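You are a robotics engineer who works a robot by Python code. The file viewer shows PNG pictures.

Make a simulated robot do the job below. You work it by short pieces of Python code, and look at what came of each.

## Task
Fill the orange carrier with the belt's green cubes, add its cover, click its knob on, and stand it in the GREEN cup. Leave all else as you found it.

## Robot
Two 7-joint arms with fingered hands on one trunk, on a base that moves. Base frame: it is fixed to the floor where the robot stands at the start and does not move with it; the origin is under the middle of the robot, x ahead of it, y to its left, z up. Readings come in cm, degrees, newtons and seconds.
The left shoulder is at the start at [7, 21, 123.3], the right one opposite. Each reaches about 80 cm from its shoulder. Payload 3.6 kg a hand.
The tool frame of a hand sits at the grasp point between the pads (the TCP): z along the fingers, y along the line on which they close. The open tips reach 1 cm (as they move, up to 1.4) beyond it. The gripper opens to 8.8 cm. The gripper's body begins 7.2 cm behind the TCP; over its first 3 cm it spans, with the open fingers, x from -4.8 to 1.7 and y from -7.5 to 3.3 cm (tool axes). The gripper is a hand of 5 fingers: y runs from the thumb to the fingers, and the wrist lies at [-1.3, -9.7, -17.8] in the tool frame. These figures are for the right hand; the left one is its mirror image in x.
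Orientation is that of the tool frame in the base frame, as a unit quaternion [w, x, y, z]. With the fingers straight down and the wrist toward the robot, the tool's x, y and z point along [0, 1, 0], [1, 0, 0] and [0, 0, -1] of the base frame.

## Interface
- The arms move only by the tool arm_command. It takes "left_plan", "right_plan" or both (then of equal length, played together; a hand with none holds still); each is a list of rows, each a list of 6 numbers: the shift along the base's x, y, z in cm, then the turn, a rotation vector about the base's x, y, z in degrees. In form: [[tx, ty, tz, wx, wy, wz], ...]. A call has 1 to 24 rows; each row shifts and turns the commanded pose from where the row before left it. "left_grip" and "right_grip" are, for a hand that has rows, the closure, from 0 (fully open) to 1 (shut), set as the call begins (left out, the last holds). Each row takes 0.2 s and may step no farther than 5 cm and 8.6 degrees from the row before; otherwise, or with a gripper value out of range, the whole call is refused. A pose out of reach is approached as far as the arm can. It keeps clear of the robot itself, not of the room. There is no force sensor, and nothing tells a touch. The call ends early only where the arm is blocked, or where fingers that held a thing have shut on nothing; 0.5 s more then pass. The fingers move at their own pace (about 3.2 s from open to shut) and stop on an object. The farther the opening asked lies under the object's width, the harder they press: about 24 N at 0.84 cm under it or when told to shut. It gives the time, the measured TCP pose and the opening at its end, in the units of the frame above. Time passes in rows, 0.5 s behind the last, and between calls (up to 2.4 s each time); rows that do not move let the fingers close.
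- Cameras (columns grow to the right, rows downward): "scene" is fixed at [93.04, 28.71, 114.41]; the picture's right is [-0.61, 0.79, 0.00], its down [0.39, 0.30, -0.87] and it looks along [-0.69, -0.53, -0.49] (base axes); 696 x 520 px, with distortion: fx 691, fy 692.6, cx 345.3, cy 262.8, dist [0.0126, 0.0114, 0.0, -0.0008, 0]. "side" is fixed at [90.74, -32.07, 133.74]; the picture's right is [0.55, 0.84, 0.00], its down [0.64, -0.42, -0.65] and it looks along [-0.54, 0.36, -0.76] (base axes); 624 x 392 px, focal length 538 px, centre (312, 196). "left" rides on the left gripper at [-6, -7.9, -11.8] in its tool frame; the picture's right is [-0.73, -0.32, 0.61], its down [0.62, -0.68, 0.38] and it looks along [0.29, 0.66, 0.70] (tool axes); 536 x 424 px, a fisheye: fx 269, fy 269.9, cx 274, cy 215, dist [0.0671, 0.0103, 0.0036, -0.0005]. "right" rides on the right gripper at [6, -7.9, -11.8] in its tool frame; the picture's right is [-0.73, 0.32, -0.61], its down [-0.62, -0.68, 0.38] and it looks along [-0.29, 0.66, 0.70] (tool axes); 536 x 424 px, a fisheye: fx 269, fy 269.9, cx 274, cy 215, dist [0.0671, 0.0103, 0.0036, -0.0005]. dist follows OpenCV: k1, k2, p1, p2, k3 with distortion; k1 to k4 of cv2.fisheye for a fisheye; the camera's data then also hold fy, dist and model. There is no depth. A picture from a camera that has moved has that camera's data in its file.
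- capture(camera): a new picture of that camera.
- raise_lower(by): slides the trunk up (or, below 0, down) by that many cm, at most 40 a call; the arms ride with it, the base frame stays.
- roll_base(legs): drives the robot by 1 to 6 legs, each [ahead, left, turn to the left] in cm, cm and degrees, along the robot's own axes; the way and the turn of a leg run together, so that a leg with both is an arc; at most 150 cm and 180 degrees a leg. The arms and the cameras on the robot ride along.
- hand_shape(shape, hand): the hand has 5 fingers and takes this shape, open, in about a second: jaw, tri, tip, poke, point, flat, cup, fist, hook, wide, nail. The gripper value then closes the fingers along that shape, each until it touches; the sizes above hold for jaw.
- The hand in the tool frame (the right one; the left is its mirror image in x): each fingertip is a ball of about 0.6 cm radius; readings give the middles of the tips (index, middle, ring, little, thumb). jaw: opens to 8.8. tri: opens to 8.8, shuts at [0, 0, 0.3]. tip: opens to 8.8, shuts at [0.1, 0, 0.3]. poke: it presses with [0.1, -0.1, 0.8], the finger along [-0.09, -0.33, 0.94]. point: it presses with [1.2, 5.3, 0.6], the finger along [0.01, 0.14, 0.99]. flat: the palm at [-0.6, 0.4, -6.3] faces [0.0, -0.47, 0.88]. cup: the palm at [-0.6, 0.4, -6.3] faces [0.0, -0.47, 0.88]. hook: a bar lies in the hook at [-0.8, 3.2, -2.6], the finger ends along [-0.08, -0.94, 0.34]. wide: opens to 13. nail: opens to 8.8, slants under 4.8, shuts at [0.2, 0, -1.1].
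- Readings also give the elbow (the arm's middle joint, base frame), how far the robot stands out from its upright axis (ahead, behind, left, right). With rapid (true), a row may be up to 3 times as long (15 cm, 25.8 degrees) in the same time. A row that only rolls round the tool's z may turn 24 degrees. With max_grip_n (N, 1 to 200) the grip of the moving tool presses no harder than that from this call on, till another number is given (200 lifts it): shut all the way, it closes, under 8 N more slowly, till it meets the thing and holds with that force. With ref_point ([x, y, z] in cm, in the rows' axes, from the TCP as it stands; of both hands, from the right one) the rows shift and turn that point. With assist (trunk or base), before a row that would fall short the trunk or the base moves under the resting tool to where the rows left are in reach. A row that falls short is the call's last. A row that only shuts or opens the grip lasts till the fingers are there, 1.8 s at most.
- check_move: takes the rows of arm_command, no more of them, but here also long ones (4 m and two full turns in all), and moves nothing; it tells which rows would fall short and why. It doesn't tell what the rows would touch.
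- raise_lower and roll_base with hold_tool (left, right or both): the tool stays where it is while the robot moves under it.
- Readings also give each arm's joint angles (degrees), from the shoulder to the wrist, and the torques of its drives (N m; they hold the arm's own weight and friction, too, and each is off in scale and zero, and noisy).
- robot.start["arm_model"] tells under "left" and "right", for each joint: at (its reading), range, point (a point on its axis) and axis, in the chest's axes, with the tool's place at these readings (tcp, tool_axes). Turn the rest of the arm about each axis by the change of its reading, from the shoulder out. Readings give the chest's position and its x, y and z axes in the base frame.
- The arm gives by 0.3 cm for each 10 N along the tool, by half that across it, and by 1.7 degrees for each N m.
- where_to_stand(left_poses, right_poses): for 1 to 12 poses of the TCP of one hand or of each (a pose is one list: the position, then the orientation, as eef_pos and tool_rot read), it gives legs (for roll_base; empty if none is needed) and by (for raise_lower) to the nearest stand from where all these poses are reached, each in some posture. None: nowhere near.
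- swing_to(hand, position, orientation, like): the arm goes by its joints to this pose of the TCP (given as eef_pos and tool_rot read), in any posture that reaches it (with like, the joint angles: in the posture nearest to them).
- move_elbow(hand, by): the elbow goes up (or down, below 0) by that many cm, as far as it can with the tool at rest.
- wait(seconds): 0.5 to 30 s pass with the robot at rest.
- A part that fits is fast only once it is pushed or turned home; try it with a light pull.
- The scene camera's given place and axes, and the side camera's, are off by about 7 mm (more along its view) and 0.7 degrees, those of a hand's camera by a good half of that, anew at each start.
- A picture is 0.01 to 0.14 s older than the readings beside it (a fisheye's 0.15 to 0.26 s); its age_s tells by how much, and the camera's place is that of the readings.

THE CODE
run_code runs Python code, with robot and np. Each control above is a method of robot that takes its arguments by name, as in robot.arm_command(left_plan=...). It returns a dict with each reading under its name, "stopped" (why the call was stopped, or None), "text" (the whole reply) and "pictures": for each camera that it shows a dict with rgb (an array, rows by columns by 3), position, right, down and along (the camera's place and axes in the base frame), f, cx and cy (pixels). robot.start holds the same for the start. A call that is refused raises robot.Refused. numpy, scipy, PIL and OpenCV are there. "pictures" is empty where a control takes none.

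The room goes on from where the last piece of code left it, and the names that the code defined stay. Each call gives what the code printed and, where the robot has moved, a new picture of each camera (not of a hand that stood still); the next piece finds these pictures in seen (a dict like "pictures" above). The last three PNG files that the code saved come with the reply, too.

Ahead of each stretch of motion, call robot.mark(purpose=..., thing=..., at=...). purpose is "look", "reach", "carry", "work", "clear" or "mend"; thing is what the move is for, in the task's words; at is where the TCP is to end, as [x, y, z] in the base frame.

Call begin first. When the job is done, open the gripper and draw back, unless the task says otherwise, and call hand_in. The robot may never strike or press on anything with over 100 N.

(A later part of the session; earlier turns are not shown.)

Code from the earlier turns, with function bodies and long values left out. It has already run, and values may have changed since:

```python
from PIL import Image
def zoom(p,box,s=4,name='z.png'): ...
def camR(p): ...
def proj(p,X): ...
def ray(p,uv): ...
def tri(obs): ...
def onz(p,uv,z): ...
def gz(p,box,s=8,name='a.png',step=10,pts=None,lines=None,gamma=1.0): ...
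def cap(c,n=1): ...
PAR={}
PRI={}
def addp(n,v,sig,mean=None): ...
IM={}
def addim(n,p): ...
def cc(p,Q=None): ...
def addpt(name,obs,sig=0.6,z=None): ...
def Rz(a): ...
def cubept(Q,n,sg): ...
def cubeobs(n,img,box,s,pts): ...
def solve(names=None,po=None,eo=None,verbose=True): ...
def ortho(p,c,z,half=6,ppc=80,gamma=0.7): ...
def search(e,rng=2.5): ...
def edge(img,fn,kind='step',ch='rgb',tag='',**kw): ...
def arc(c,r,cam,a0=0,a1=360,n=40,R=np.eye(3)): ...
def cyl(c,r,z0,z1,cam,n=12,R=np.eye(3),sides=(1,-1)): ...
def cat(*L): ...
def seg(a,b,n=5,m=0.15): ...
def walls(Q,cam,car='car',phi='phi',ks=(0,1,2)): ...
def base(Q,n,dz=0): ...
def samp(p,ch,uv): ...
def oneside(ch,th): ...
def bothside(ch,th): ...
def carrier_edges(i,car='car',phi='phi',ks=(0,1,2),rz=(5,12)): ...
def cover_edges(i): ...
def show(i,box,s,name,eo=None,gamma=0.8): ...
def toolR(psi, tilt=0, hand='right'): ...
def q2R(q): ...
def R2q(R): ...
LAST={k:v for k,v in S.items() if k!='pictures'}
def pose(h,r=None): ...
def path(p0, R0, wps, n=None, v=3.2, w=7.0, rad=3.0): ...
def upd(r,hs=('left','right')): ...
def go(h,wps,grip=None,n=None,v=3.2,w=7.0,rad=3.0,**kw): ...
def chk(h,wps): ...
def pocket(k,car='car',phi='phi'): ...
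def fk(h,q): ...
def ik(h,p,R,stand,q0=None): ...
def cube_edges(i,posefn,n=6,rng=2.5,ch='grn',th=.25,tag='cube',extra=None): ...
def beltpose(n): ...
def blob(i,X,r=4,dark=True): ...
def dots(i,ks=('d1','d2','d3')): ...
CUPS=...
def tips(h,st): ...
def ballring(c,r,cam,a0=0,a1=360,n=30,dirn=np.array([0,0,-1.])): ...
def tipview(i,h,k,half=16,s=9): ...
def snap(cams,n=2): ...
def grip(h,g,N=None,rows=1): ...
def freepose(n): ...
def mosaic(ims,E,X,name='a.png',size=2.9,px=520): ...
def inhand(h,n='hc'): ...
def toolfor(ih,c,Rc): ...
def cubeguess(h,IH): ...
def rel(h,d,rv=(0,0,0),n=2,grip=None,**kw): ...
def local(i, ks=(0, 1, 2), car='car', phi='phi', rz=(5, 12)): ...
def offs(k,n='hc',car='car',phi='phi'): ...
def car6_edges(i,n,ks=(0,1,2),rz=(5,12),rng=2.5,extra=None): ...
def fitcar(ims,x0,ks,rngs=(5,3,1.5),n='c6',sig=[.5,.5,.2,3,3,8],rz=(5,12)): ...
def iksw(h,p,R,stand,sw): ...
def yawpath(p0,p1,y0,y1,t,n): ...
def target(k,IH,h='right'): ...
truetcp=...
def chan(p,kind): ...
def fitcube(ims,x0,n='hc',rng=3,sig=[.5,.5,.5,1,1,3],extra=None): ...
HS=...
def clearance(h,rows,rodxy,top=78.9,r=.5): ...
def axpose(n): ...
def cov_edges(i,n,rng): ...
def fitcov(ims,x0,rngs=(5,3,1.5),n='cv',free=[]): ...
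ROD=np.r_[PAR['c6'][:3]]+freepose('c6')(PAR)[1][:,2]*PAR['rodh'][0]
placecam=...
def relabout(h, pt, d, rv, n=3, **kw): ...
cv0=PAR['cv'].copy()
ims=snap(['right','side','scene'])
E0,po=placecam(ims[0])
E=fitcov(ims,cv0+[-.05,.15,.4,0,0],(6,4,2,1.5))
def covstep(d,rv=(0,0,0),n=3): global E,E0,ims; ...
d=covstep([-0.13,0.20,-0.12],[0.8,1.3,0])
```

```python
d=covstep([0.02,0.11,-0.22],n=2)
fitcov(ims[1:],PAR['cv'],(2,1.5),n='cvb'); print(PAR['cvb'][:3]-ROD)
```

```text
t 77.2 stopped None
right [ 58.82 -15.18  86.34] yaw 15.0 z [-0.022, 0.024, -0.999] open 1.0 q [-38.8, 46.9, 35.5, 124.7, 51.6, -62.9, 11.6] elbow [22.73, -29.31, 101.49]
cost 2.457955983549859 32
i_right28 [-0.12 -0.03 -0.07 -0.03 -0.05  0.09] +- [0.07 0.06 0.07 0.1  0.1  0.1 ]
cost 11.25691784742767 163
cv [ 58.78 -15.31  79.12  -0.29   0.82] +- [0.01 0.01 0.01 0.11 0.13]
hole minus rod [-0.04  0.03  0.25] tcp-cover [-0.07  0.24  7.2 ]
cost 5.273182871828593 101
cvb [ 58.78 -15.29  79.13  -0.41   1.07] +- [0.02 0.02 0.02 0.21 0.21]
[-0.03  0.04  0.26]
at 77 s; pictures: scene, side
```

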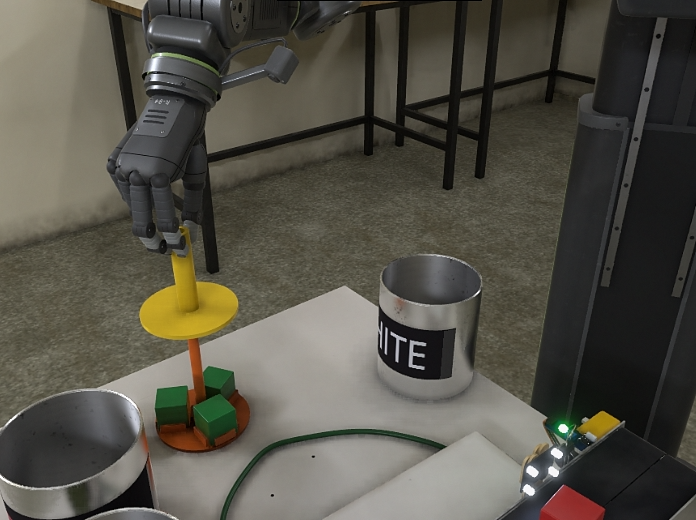

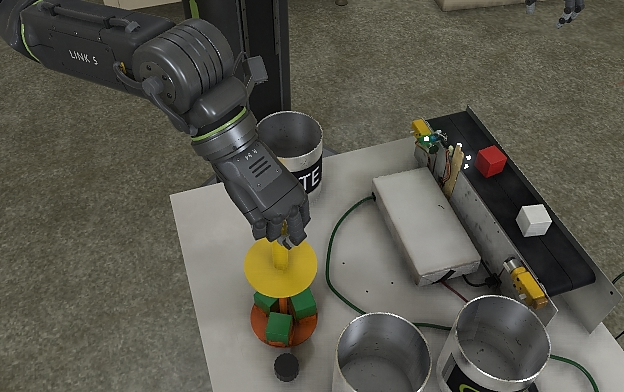

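```python
d=covstep([0.0,0.0,-0.7],n=4); print(LAST['right_joint torques'])
```

```text
t 78.3 stopped None
right [ 58.86 -15.09  85.64] yaw 15.0 z [-0.022, 0.024, -0.999] open 1.0 q [-38.7, 46.5, 34.4, 124.0, 50.8, -62.0, 11.4] elbow [22.8, -29.28, 100.99]
cost 1.5720743871197775 32
i_right29 [ 0.07  0.09 -0.02 -0.07  0.05  0.02] +- [0.06 0.06 0.07 0.1  0.1  0.1 ]
cost 11.634658330870419 158
cv [ 58.77 -15.28  78.4   -0.17   0.89] +- [0.01 0.01 0.01 0.12 0.14]
hole minus rod [-0.04  0.06 -0.47] tcp-cover [0.05 0.06 7.27]
[1.36, 6.19, 3.9, 3.8, -0.07, 0.65, 0.05]
at 78 s; pictures: scene, right, side
```

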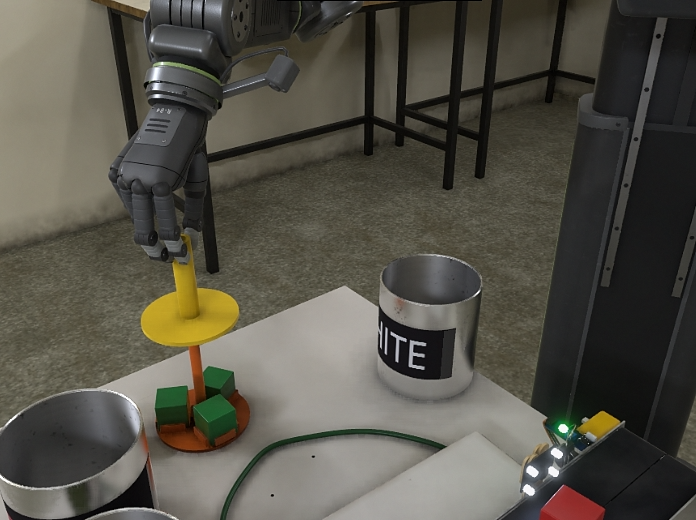

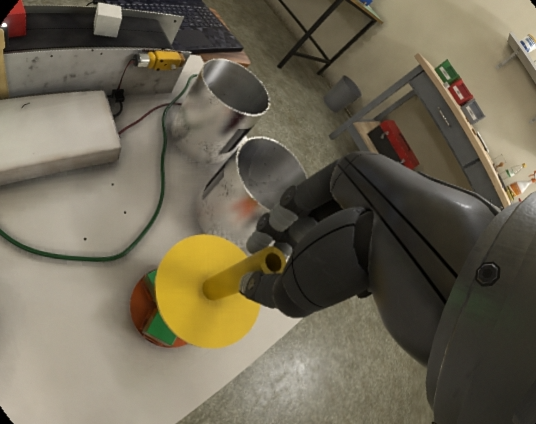

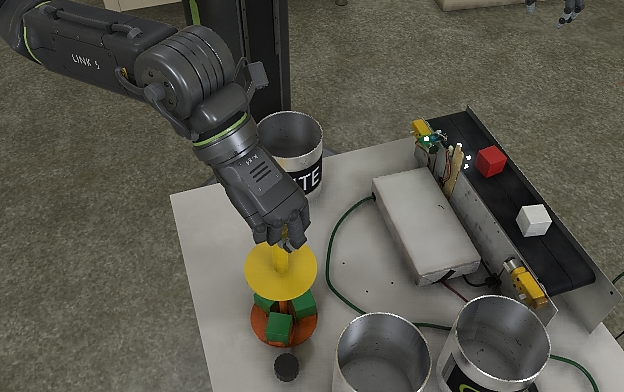

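```python
d=covstep([0.03,-0.05,-4.0],[0.1,-0.7,0],n=5); print(LAST['right_joint torques'])
if d[2]<-4.2 and np.linalg.norm(d[:2])<.3:
    d=covstep([float(-d[0]*.5),float(-d[1]*.5),69.55-PAR['cv'][2]],n=5); print(LAST['right_joint torques'])
mosaic(ims,E+E0,PAR['cv'][:3]+[0,0,2],size=7.5,px=620)
```

```text
t 79.8 stopped None
right [ 58.86 -15.1   81.64] yaw 15.0 z [-0.01, 0.02, -1.0] open 1.08 q [-37.5, 43.9, 28.6, 119.6, 46.8, -56.0, 9.0] elbow [21.91, -28.22, 100.1]
cost 1.3512145637742092 33
i_right30 [-0.05  0.03  0.01 -0.04  0.    0.04] +- [0.06 0.06 0.06 0.1  0.1  0.09]
cost 10.241870761784321 150
cv [ 58.74 -15.32  74.35  -0.37   0.2 ] +- [0.01 0.01 0.02 0.11 0.14]
hole minus rod [-0.08  0.02 -4.52] tcp-cover [0.08 0.22 7.23]
[1.87, 7.02, 3.81, 3.69, 0.01, 0.64, 0.02]
t 81.5 stopped None
right [ 58.88 -15.13  76.75] yaw 15.0 z [-0.01, 0.02, -1.0] open 0.98 q [-35.0, 41.4, 22.1, 113.0, 43.7, -49.6, 6.2] elbow [21.88, -26.74, 98.5]
cost 4.3392192344889144 33
i_right31 [ 0.07  0.04 -0.01  0.   -0.01 -0.07] +- [0.05 0.05 0.05 0.1  0.11 0.09]
cost 13.497034394518392 139
cv [ 58.75 -15.29  69.53   0.13   0.19] +- [0.01 0.01 0.02 0.17 0.18]
hole minus rod [-0.06  0.05 -9.34] tcp-cover [0.14 0.08 7.25]
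[2.0, 6.2, 3.65, 4.01, -0.08, 0.7, 0.04]
at 81 s; pictures: scene, right, side, a.png
```

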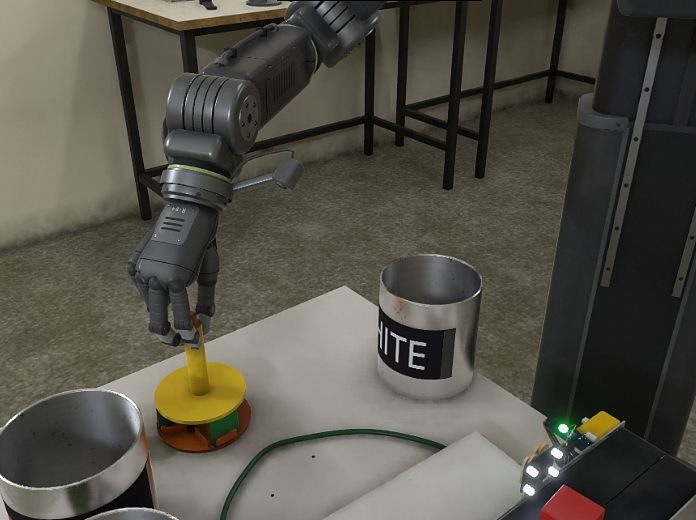

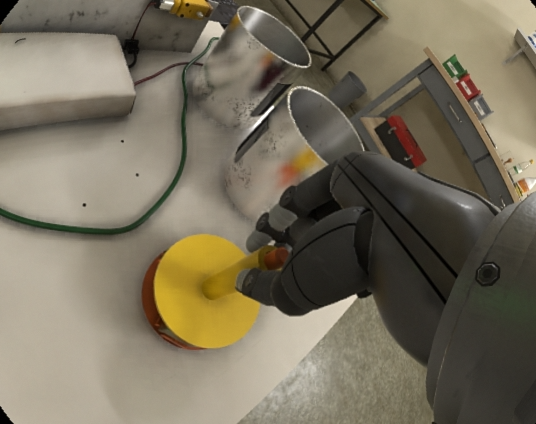

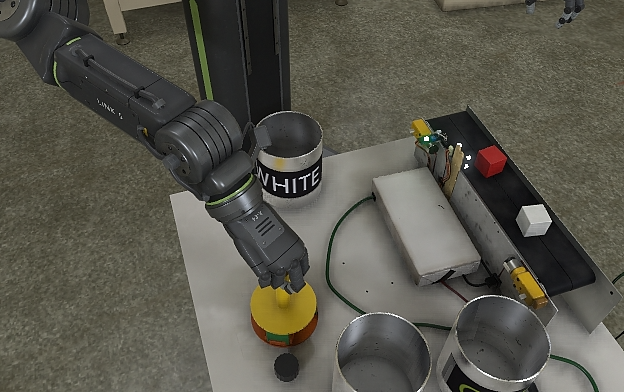

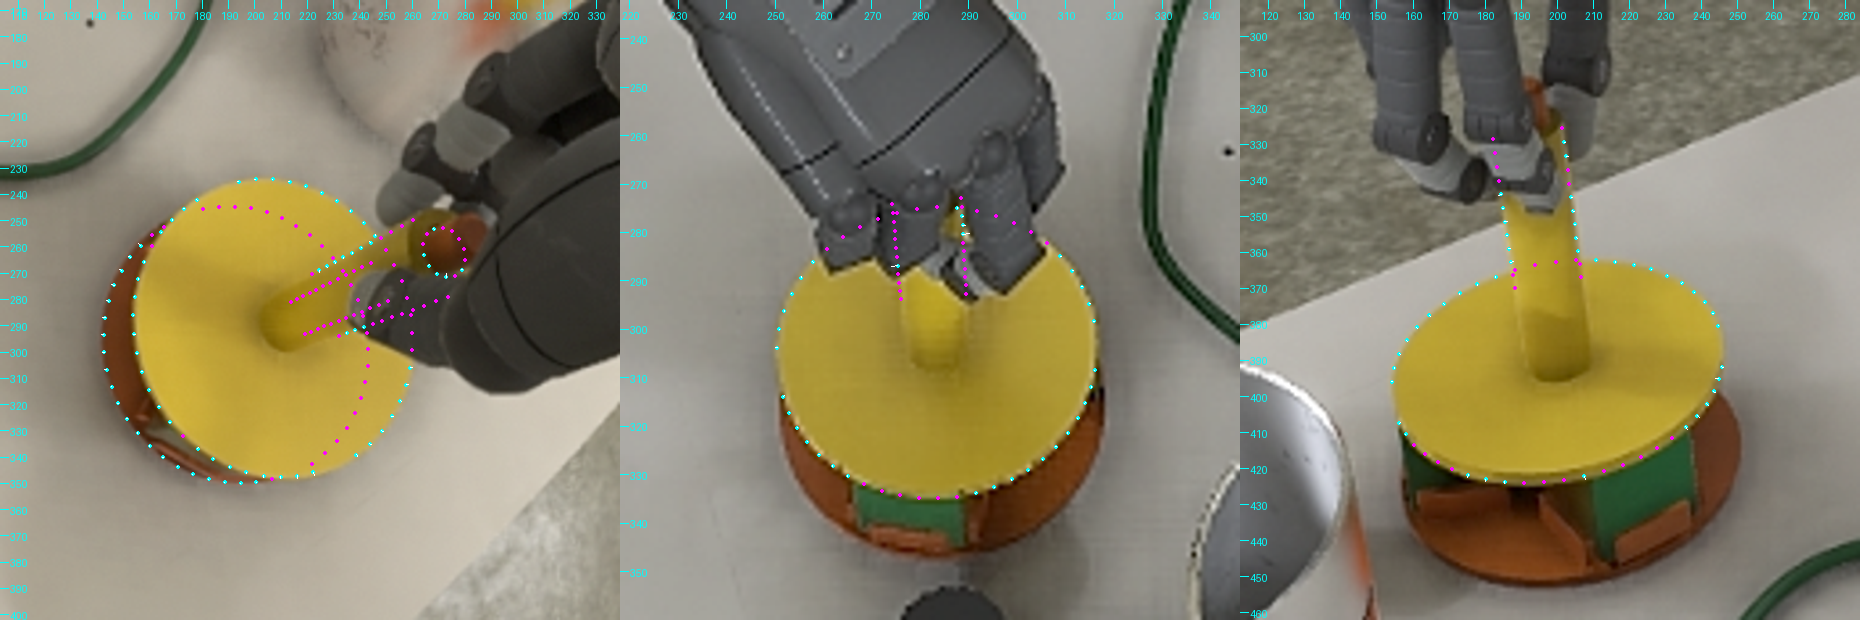

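```python
addp('kg',[1.5,2.8,1.1,1.0],.5) # head radius, top, head underside, neck radius
addp('kn',np.r_[PAR['knb'],PAR['zt'],0,0],[.5,.5,.001,.001,.001])
def knob_edges(i,n,rng,mask=None,parts='all'):
    pf=axpose(n)
    def head(Q,c):
        b,R=pf(Q); rk,hk,hb,rn=Q['kg']; z=R[:,2]
        return cat(arc(b+z*hk,rk,c,0,360,28,R),cyl(b,rk,hb+.2,hk-.2,c,5,R),arc(b+z*hb,rk,c,55,85,3,R),arc(b+z*hb,rk,c,-85,-55,3,R))
    def neck(Q,c):
        b,R=pf(Q); rk,hk,hb,rn=Q['kg']; return arc(b,rn,c,-an,an,10,R)
    def low(Q,c):
        b,R=pf(Q); rk,hk,hb,rn=Q['kg']; return arc(b+R[:,2]*hb,rk,c,-55,55,10,R)
    v=cc(i)['position']-PAR[n][:3]; el=np.degrees(np.arctan2(v[2],np.hypot(*v[:2]))); an=85 if el<42 else (55 if el<52 else 30)
    return [edge(i,head,tag='kh',rng=rng,mask=mask,thr=3),edge(i,neck if el<62 else low,tag='kn',rng=rng,mask=mask,thr=3)]
KI=['left0','right0','left3','left4','right4','right10','side0','right7']
for g in(3,2,1.5):
    EK=sum([knob_edges(i,'kn',g) for i in KI],[]); solve(['kn','kg'],[],EK,verbose=g==1.5)
mosaic(['left4','right4','right10','side0'],EK,PAR['kn'][:3]+[0,0,1.5],size=2.4,px=480)
kp=PAR['kn'][:3].copy()
for psi in (60,70,80):
    R=toolR(psi); X=kp+[0,0,2.3]+.2*R[:,1]+HS[:,:3]@R.T
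    print(psi,'cup',(np.linalg.norm(X[:,:2]-CUPS['R'][:2],axis=1)-5.25-HS[:,3]).min(),'carrier',(np.hypot(np.maximum(np.linalg.norm(X[:,:2]-ROD[:2],axis=1)-4.65,0),np.maximum(X[:,2]-69.9,0))-HS[:,3]).min(),[iksw('right',kp+[0,0,2.3],R,(11,13.9,20,118.1),sw) for sw in (50,)],iksw('right',ROD+[0,0,2.5],R,(11,13.9,20,118.1),50))
```

```text
cost 28.38342180997016 421
kn [ 65.89 -19.2   66.1    0.     0.  ] +- [0.01 0.01 0.   0.   0.  ]
kg [1.55 2.75 1.23 1.08] +- [0.01 0.01 0.04 0.02]
60 cup 0.39298365599258456 carrier 2.721254048155227 [([3, 41, 13, 57, 78, -67, -83], 0.0)] ([-21, 38, 33, 104, 74, -79, -56], 0.0)
70 cup 0.707785308145964 carrier 2.184017428922513 [([8, 42, 9, 50, 80, -73, -94], 0.0)] ([-20, 43, 30, 100, 80, -81, -64], 0.4)
80 cup 1.229425794336534 carrier 1.5123990502624027 [([15, 43, 4, 42, -100, 78, 75], 0.0)] ([-20, 48, 25, 97, 86, -81, -73], 1.0)
at 81 s; pictures: a.png
```

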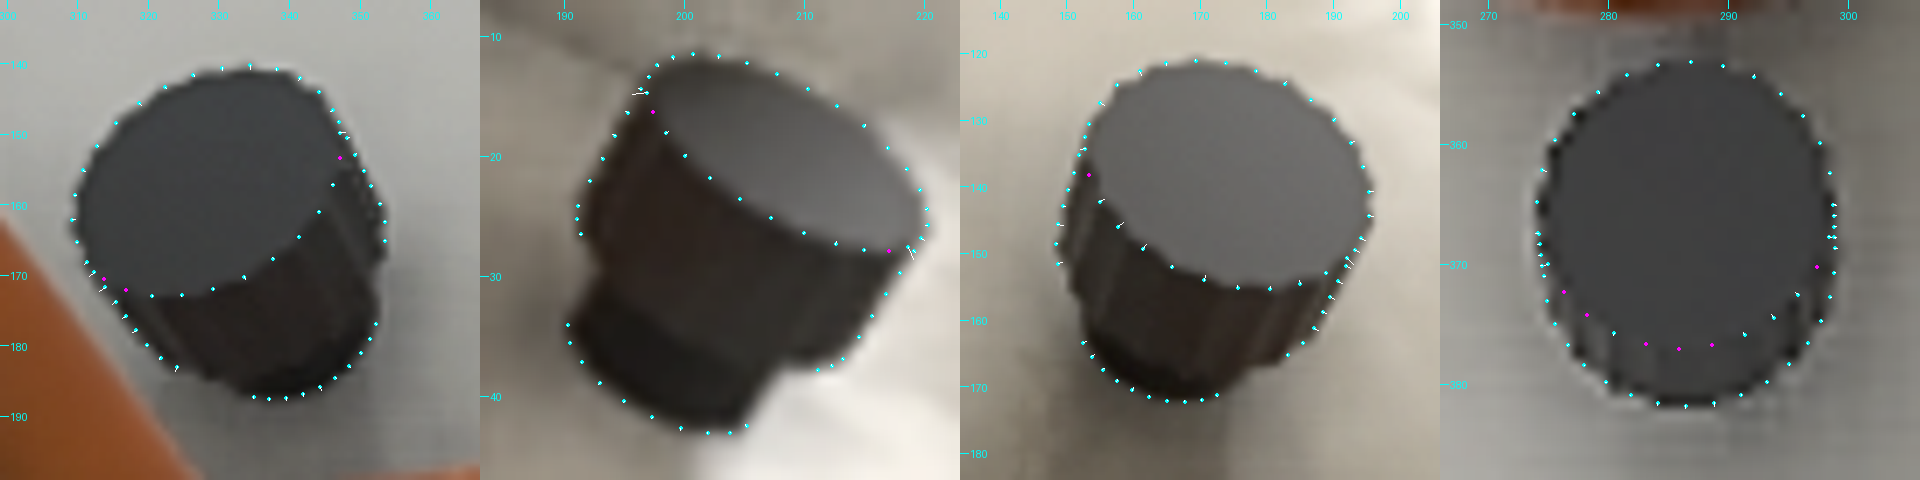

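```python
def hsview(i,box,s):
    C=cc(i); p,R=pose('right',IM[i]['st']); X=p+HS[:,:3]@R.T
    return np.array(gz(C,box,s,None,lines=[ballring(x,r,C['position'])[0] for x,r in zip(X,HS[:,3])],gamma=.6))
Image.fromarray(np.hstack([hsview('scene18',(220,120,400,310),5),hsview('side18',(175,150,270,245),10)])).save('a.png')
for k in CUPS: addp('cup'+k,CUPS[k],.5)
def rim_edges(i,n,rng): return [edge(i,lambda Q,c:arc(Q[n][:3],Q[n][3],c,0,360,50),'ridge','lum',rng=rng,thr=5)]
use={'G':['side0','left0','left1','right20','right29','scene0'],'R':['side0','left0','scene0','left4','right31']}
ER=[]
for k in use:
    for g in(4,2.5,1.5):
        Ek=sum([rim_edges(i,'cup'+k,g) for i in use[k]],[]); solve(['cup'+k],[],Ek,verbose=g==1.5)
    ER+=Ek
Image.fromarray(np.hstack([np.array(show('side0',(325,280,560,392),5,None,ER)),np.array(show('right20',(170,40,282,152),5,None,ER))])).save('b.png')
```

```text
cost 13.121694036973576 247
cupG [79.59  1.13 77.77  5.14] +- [0.01 0.01 0.01 0.01]
cost 13.605400217006387 200
cupR [ 74.11 -11.47  77.77   5.14] +- [0.01 0.01 0.01 0.01]
at 81 s; pictures: a.png, b.png
```

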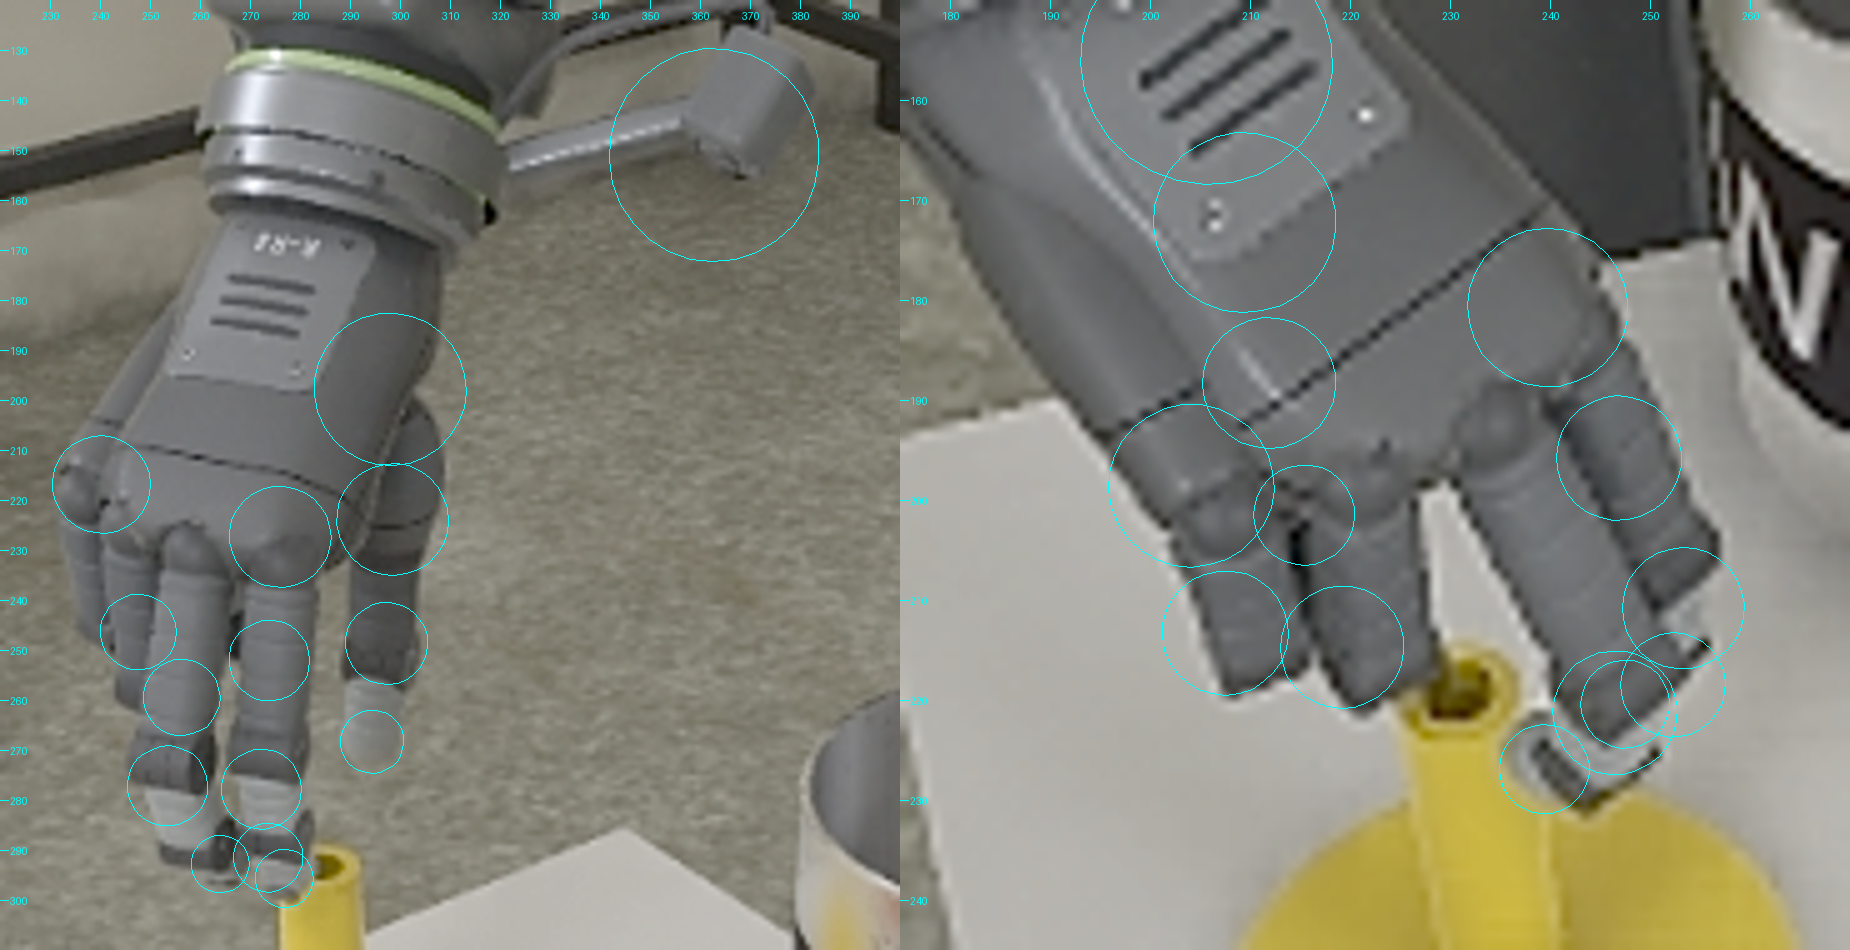

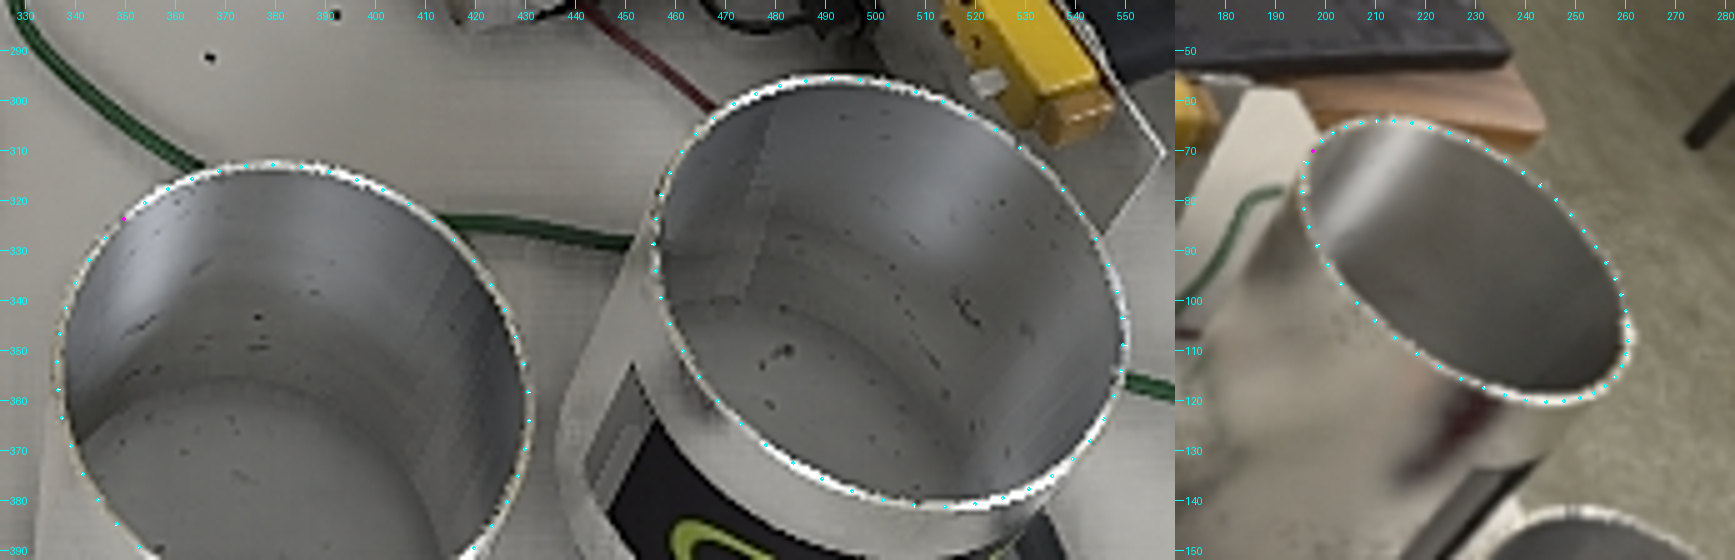

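```python
HS[-1]=[6.3,-8.7,-13,1.8]
robot.mark(purpose='clear',thing='cover',at=[58.9,-15.2,81])
grip('right',0.52)
RK=toolR(25); pk_=kp+[0,0,2.3]+.15*RK[:,1]
p,R=pose('right')
wps=[(p+[0,0,4.6],None),(np.r_[pk_[:2],81.3],RK),(pk_+[0,0,2.4],RK)]
rows=path(p,R,wps,v=2.2,rad=1.8)
c1=clearance('right',rows,ROD[:2],78.9,.9); c2=clearance('right',rows,PAR['cupR'][:2],77.9,5.25); print(c1,c2)
c=robot.check_move(right_plan=rows+[[0,0,-2.4,0,0,0]])['text']; print(c)
if c.startswith('every') and min(c1.min(),c2.min())>.7:
    robot.mark(purpose='reach',thing='knob',at=[float(x) for x in pk_])
    upd(robot.arm_command(right_plan=rows),('right',))
    ims=snap(['right','side','scene'])
    E=fitcov(ims,PAR['cv'],(6,4,2,1.5),free=['i_'+ims[0]]); print(truetcp(ims[0])[0],pk_)
    EK=sum([knob_edges(i,'kn',2) for i in ims[:2]],[])
    mosaic(ims[:2],E+EK,kp+[0,0,3],size=5,px=700)
```

```text
t 83.1 stopped None
right [ 58.89 -15.13  76.76] yaw 15.0 z [-0.01, 0.02, -1.0] open 4.17 q [-35.0, 41.4, 22.1, 113.0, 43.6, -49.6, 6.2] elbow [21.88, -26.74, 98.5]
[[0.73, 2.69, 0.34], [-0.7, 2.65, 0.29], [-2.01, -0.64, -4.65], [-3.06, -0.69, -5.21], [-0.07, -2.8, 0.34]]
[1.18 1.36 1.73 1.87 3.06 4.72 5.22 4.72 4.37 4.16 3.78 3.74] [5.48 6.57 6.54 5.47 4.57 3.77 2.64 1.44 0.99 0.99 0.99 0.99]
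every row is in reach
right fingertips at the last pose, as now bent (base frame): [[68.2, -17.3, 68.1], [68.8, -18.6, 68.1], [66.4, -21.3, 73.1], [66.7, -22.3, 73.6], [63.5, -20.3, 68.1]]
t 86.0 stopped None
right [ 66.01 -19.13  70.91] yaw 24.9 z [0.002, 0.006, -1.0] open 4.2 q [-16.0, 48.9, 7.1, 82.1, 66.9, -39.3, -24.8] elbow [30.09, -26.41, 98.45]
cost 10.668965523565097 119
cv [ 58.78 -15.26  69.44  -0.22   0.16] +- [0.02 0.02 0.03 0.15 0.17]
i_right32 [ 0.   -0.05  0.03  0.04  0.01  0.03] +- [0.02 0.03 0.02 0.08 0.07 0.08]
[ 66.06 -19.08  70.92] [ 66.02 -19.14  68.4 ]
at 86 s; pictures: scene, right, side, a.png
```

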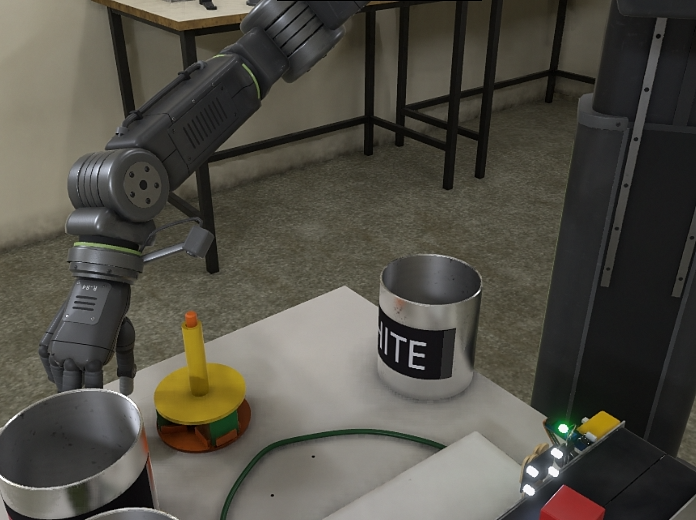

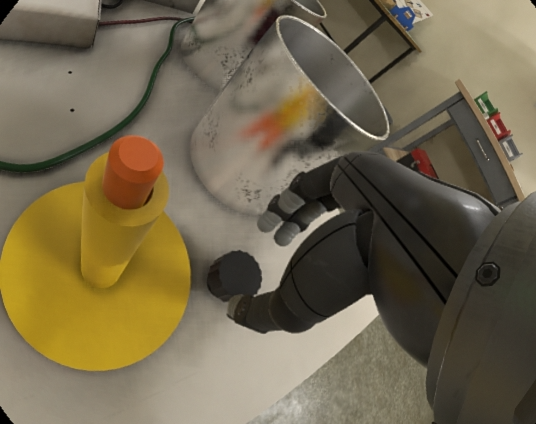

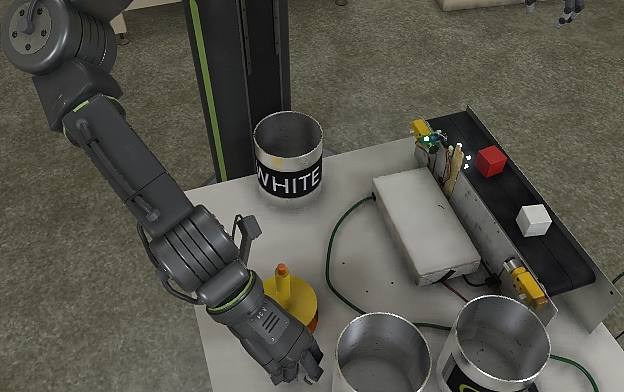

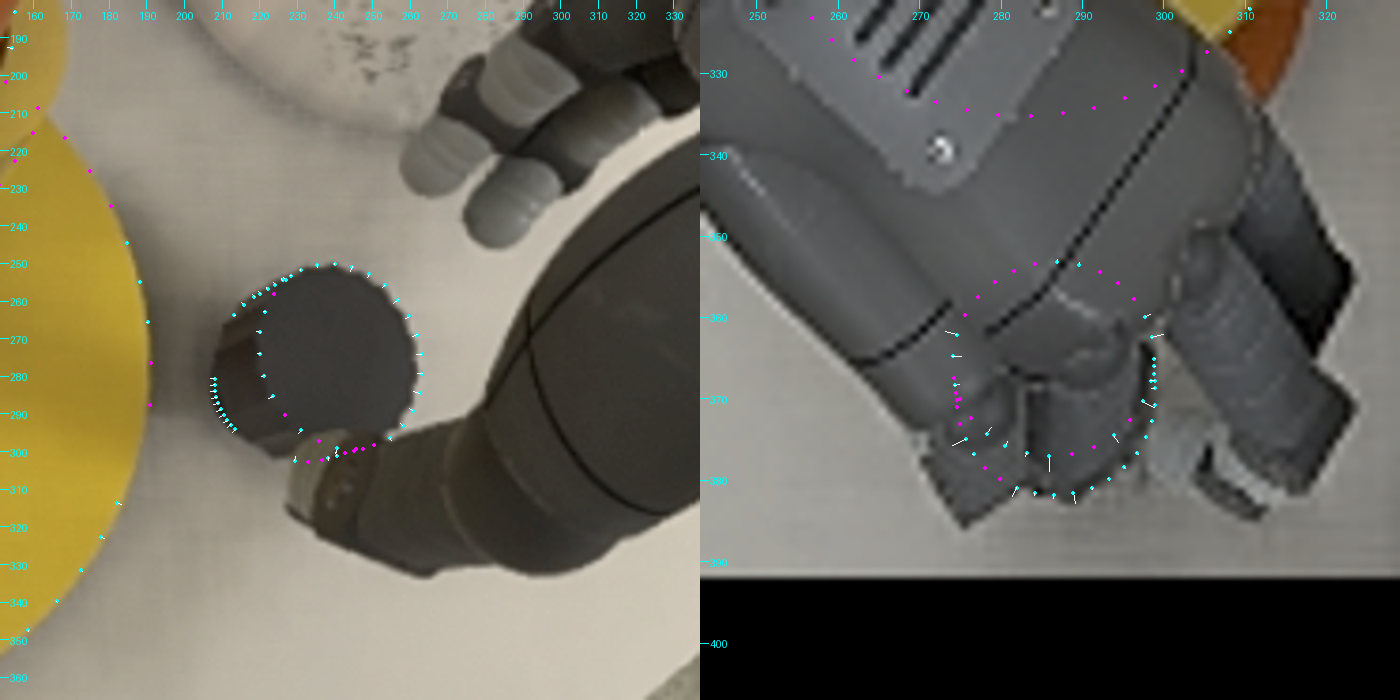

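```python
addp('tip',np.r_[58.8,-15.25,78.87,.36],[.3,.3,.3,.05])
def tip_edges(i,rng):
    def f(Q,c):
        t=Q['tip'][:3]; L=[cyl(t,Q['rodr'][0],-.8,-.25,c,4),arc(t,Q['tip'][3],c,130,230,5)]
        return cat(*L)
    def f2(Q,c):
        t=Q['tip'][:3]; return cat(arc(t,Q['tip'][3],c,-100,100,10),arc(t-[0,0,.12],Q['rodr'][0],c,-130,130,14),cyl(t,Q['rodr'][0],-.8,-.25,c,4))
    return [edge(i,f2 if 'right' in i else f,rng=rng,thr=2)]
for g in (4,2,1.5):
    ET=sum([tip_edges(i,g if 'right' in i else 1.5) for i in ims],[]); solve(['tip','i_'+ims[0]],[],ET+[e for e in E+EK if e['img']==ims[0]],verbose=g==1.5)
mosaic(ims,ET,PAR['tip'][:3],'b.png',size=1.2,px=500)
upd(robot.arm_command(right_plan=[[-0.03,-0.04,-.8,0,0,0],[0,0,-.9,0,0,0],[0,0,-.55,0,0,0],[0,0,-.27,0,0,0]]),('right',))
grip('right',1.0,20)
ims=snap(['right','side','scene'])
i=ims[0]
for g in(6,3,1.5):
    E=cov_edges(i,'cv',g)[:2]; solve(['i_'+i],[],E,verbose=g==1.5)
print(truetcp(i)[0])
EK=knob_edges(i,'kn',2); mosaic(ims[:2],EK,kp+[0,0,2],size=3,px=700)
```

```text
cost 22.38938813456684 139
tip [ 58.72 -15.26  78.83   0.34] +- [0.02 0.02 0.02 0.01]
i_right32 [ 0.05 -0.07 -0.    0.07  0.1  -0.  ] +- [0.02 0.02 0.02 0.07 0.06 0.07]
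t 87.1 stopped None
right [ 65.96 -19.01  68.3 ] yaw 24.9 z [0.002, 0.003, -1.0] open 4.2 q [-13.2, 46.6, 4.6, 77.0, 68.1, -37.2, -29.3] elbow [30.77, -25.3, 96.98]
t 89.0 stopped None
right [ 65.96 -19.01  68.29] yaw 24.9 z [0.002, 0.003, -1.0] open 2.17 q [-13.2, 46.6, 4.6, 77.0, 68.1, -37.2, -29.3] elbow [30.77, -25.3, 96.98]
[[0.81, 1.73, 0.39], [-0.65, 1.84, 0.3], [-2.06, -0.67, -5.07], [-3.04, -0.71, -5.65], [-0.03, -1.98, 0.21]]
cost 7.5647397588050795 21
i_right33 [-0.03 -0.1   0.06  0.07  0.    0.05] +- [0.02 0.02 0.03 0.08 0.08 0.08]
[ 66.03 -18.89  68.27]
at 89 s; pictures: scene, right, side, b.png, a.png
```

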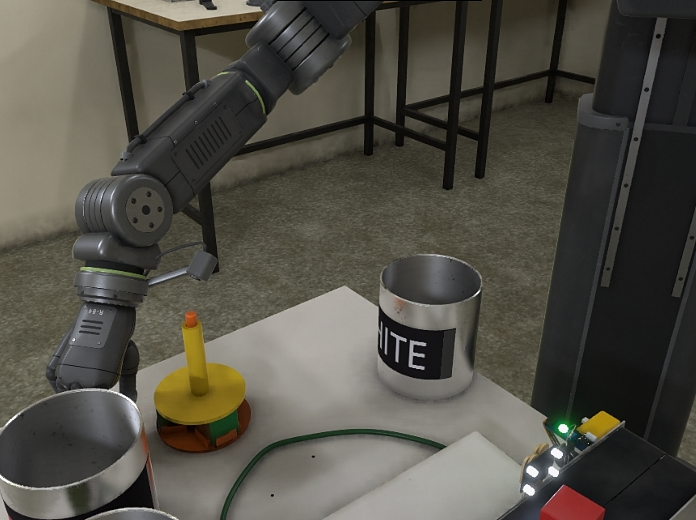

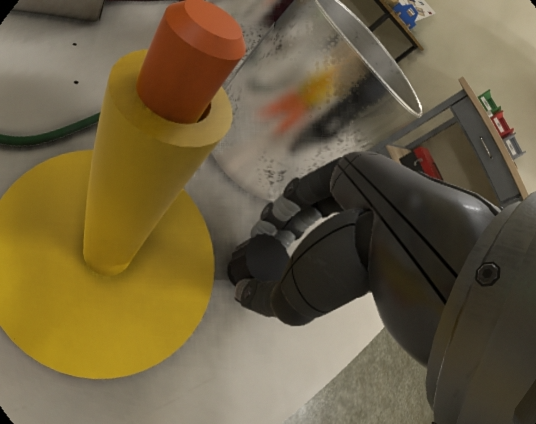

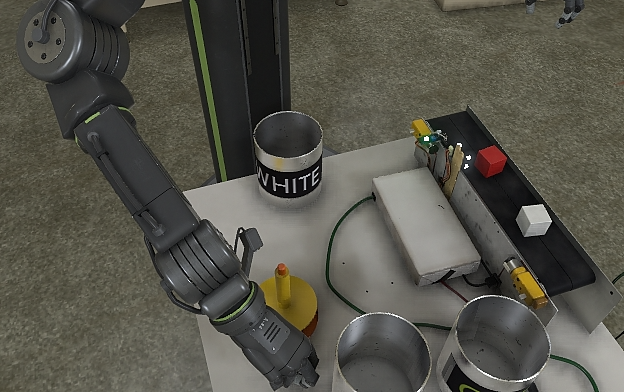

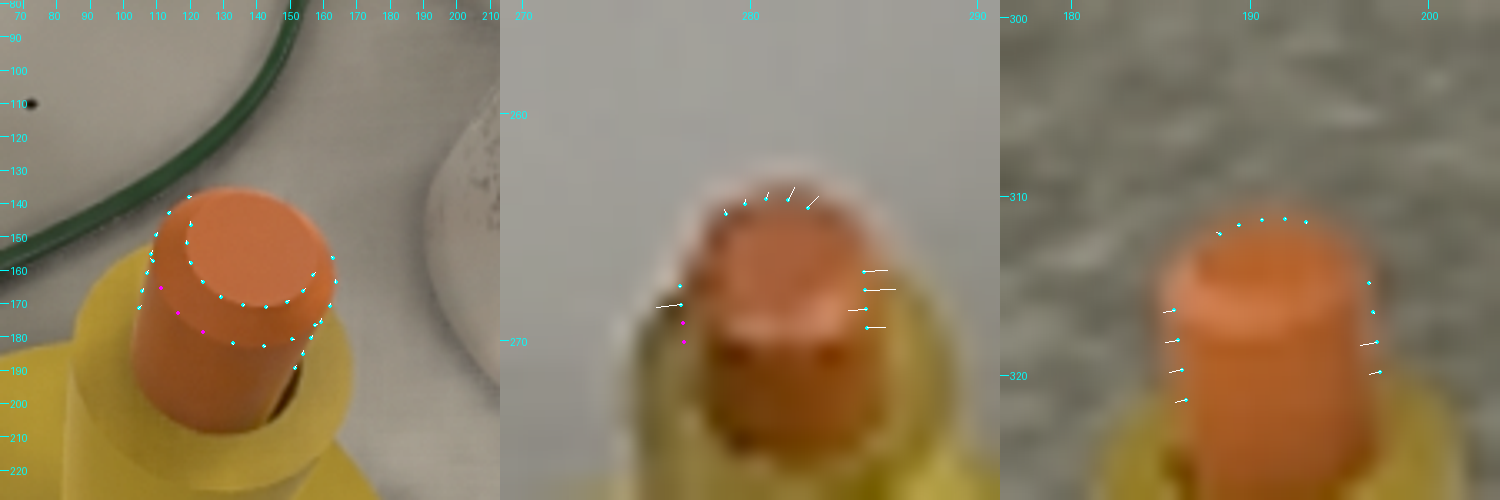

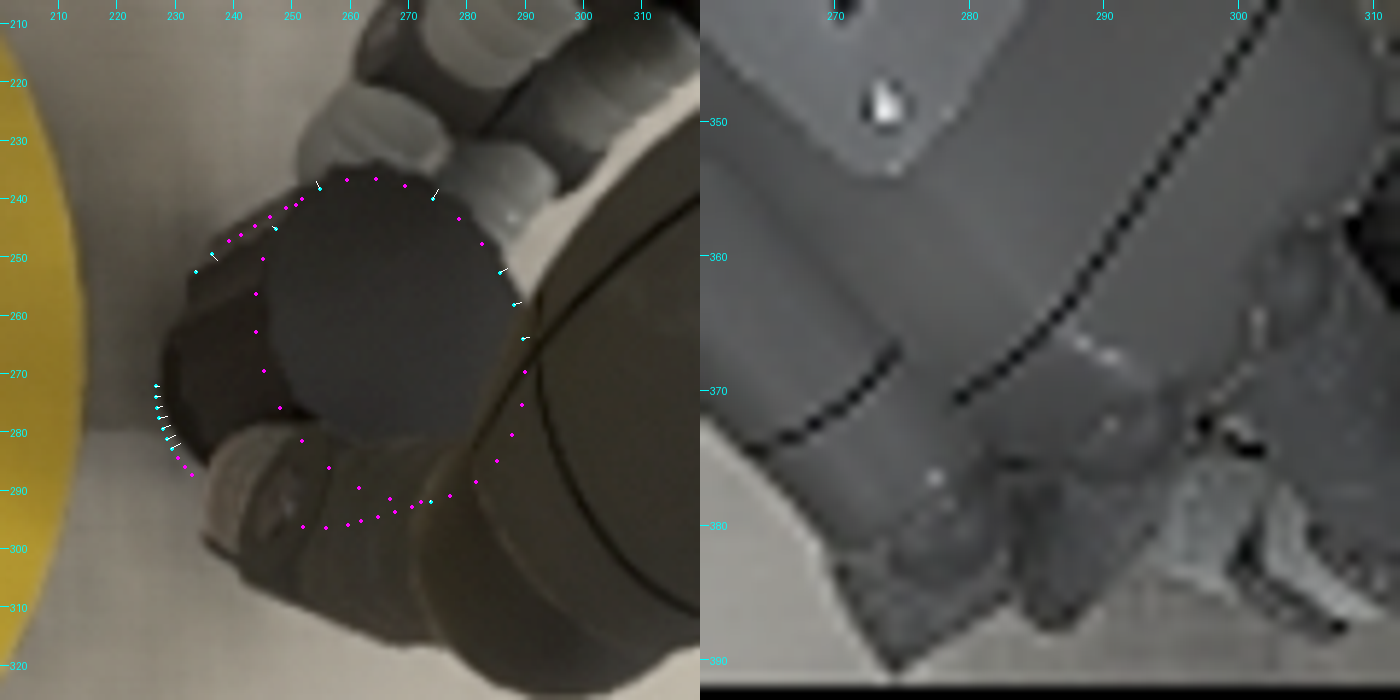

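```python
ROD=np.array([58.79,-15.27,78.86])
p,R=pose('right'); RK2=toolR(-8); KO=np.array([0.0,-0.07,2.2])
pT=ROD-RK2@KO
wps=[(p+[-.2,-.2,7],None),([64.5,-18.5,pT[2]+2.5],toolR(12)),(pT+[0,0,2.8],RK2),(pT+[0,0,1.0],RK2)]
rows=path(p,R,wps,v=2.4,rad=1.8)
c1=clearance('right',rows,ROD[:2],78.9,.9); c2=clearance('right',rows,PAR['cupR'][:2],77.9,5.25); print(c1,c2)
c=robot.check_move(right_plan=rows+[[0,0,-2.4,0,0,0]])['text']; print(c)
if c.startswith('every') and min(c1.min(),c2.min())>.7:
    robot.mark(purpose='carry',thing='knob',at=[float(x) for x in pT])
    upd(robot.arm_command(right_plan=rows),('right',)); print(LAST['right_fingertips'])
    ims=snap(['right','side','scene'])
    def placecam2(i):
        n='i_'+i; PAR[n]=np.zeros(6); PRI[n]=(np.zeros(6),np.array([.12]*3+[.12]*3))
        for g in(6,3,1.5):
            E=cov_edges(i,'cv',g)[1:2]; po=[]
            for k in ('d1','d2','d3'):
                X=np.r_[PAR[k][:2],PAR['zt']]; m,d=blob(i,X)
                if np.linalg.norm(d)<g: po.append((i,lambda Q,X=X:X,m,.3,k))
            solve([n],po,E,verbose=g==1.5)
        return E
    E0=placecam2(ims[0]); tp,tR=truetcp(ims[0])
    addp('kh',np.r_[tp+tR@KO,0,0],[.3,.3,.2,3,3]); print(PAR['kh'])
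    EK=sum([knob_edges(i,'kh',2) for i in ims],[]); mosaic(ims,EK,PAR['kh'][:3]+[0,0,.7],size=3,px=650)
```

```text
[2.79 3.75 4.11 4.38 4.1  4.11 4.61 4.34 3.92 4.15 3.48 2.79] [1.   1.09 1.18 1.45 2.14 3.72 5.29 6.41 7.31 8.39 8.08 7.59]
every row is in reach
right fingertips at the last pose, as now bent (base frame): [[60.7, -14.9, 79.4], [60.7, -16.4, 79.4], [58.1, -17.4, 84.8], [57.8, -18.3, 85.3], [57.1, -15.2, 79.5]]
t 91.9 stopped None
right [ 58.86 -15.3   82.16] yaw -7.9 z [0.002, 0.004, -1.0] open 2.17 q [-32.4, 38.5, 24.5, 125.5, 24.4, -68.5, 35.8] elbow [21.92, -25.95, 96.96]
[[0.7, 1.72, 0.3], [-0.69, 1.8, 0.37], [-2.14, -0.35, -5.52], [-3.08, -0.53, -5.85], [0.1, -1.9, 0.19]]
cost 6.111457503743487 54
i_right34 [-0.03 -0.01 -0.2  -0.04 -0.07  0.14] +- [0.05 0.05 0.04 0.1  0.1  0.08]
[ 58.66 -15.15  80.07   0.     0.  ]
at 92 s; pictures: scene, right, side, a.png
```

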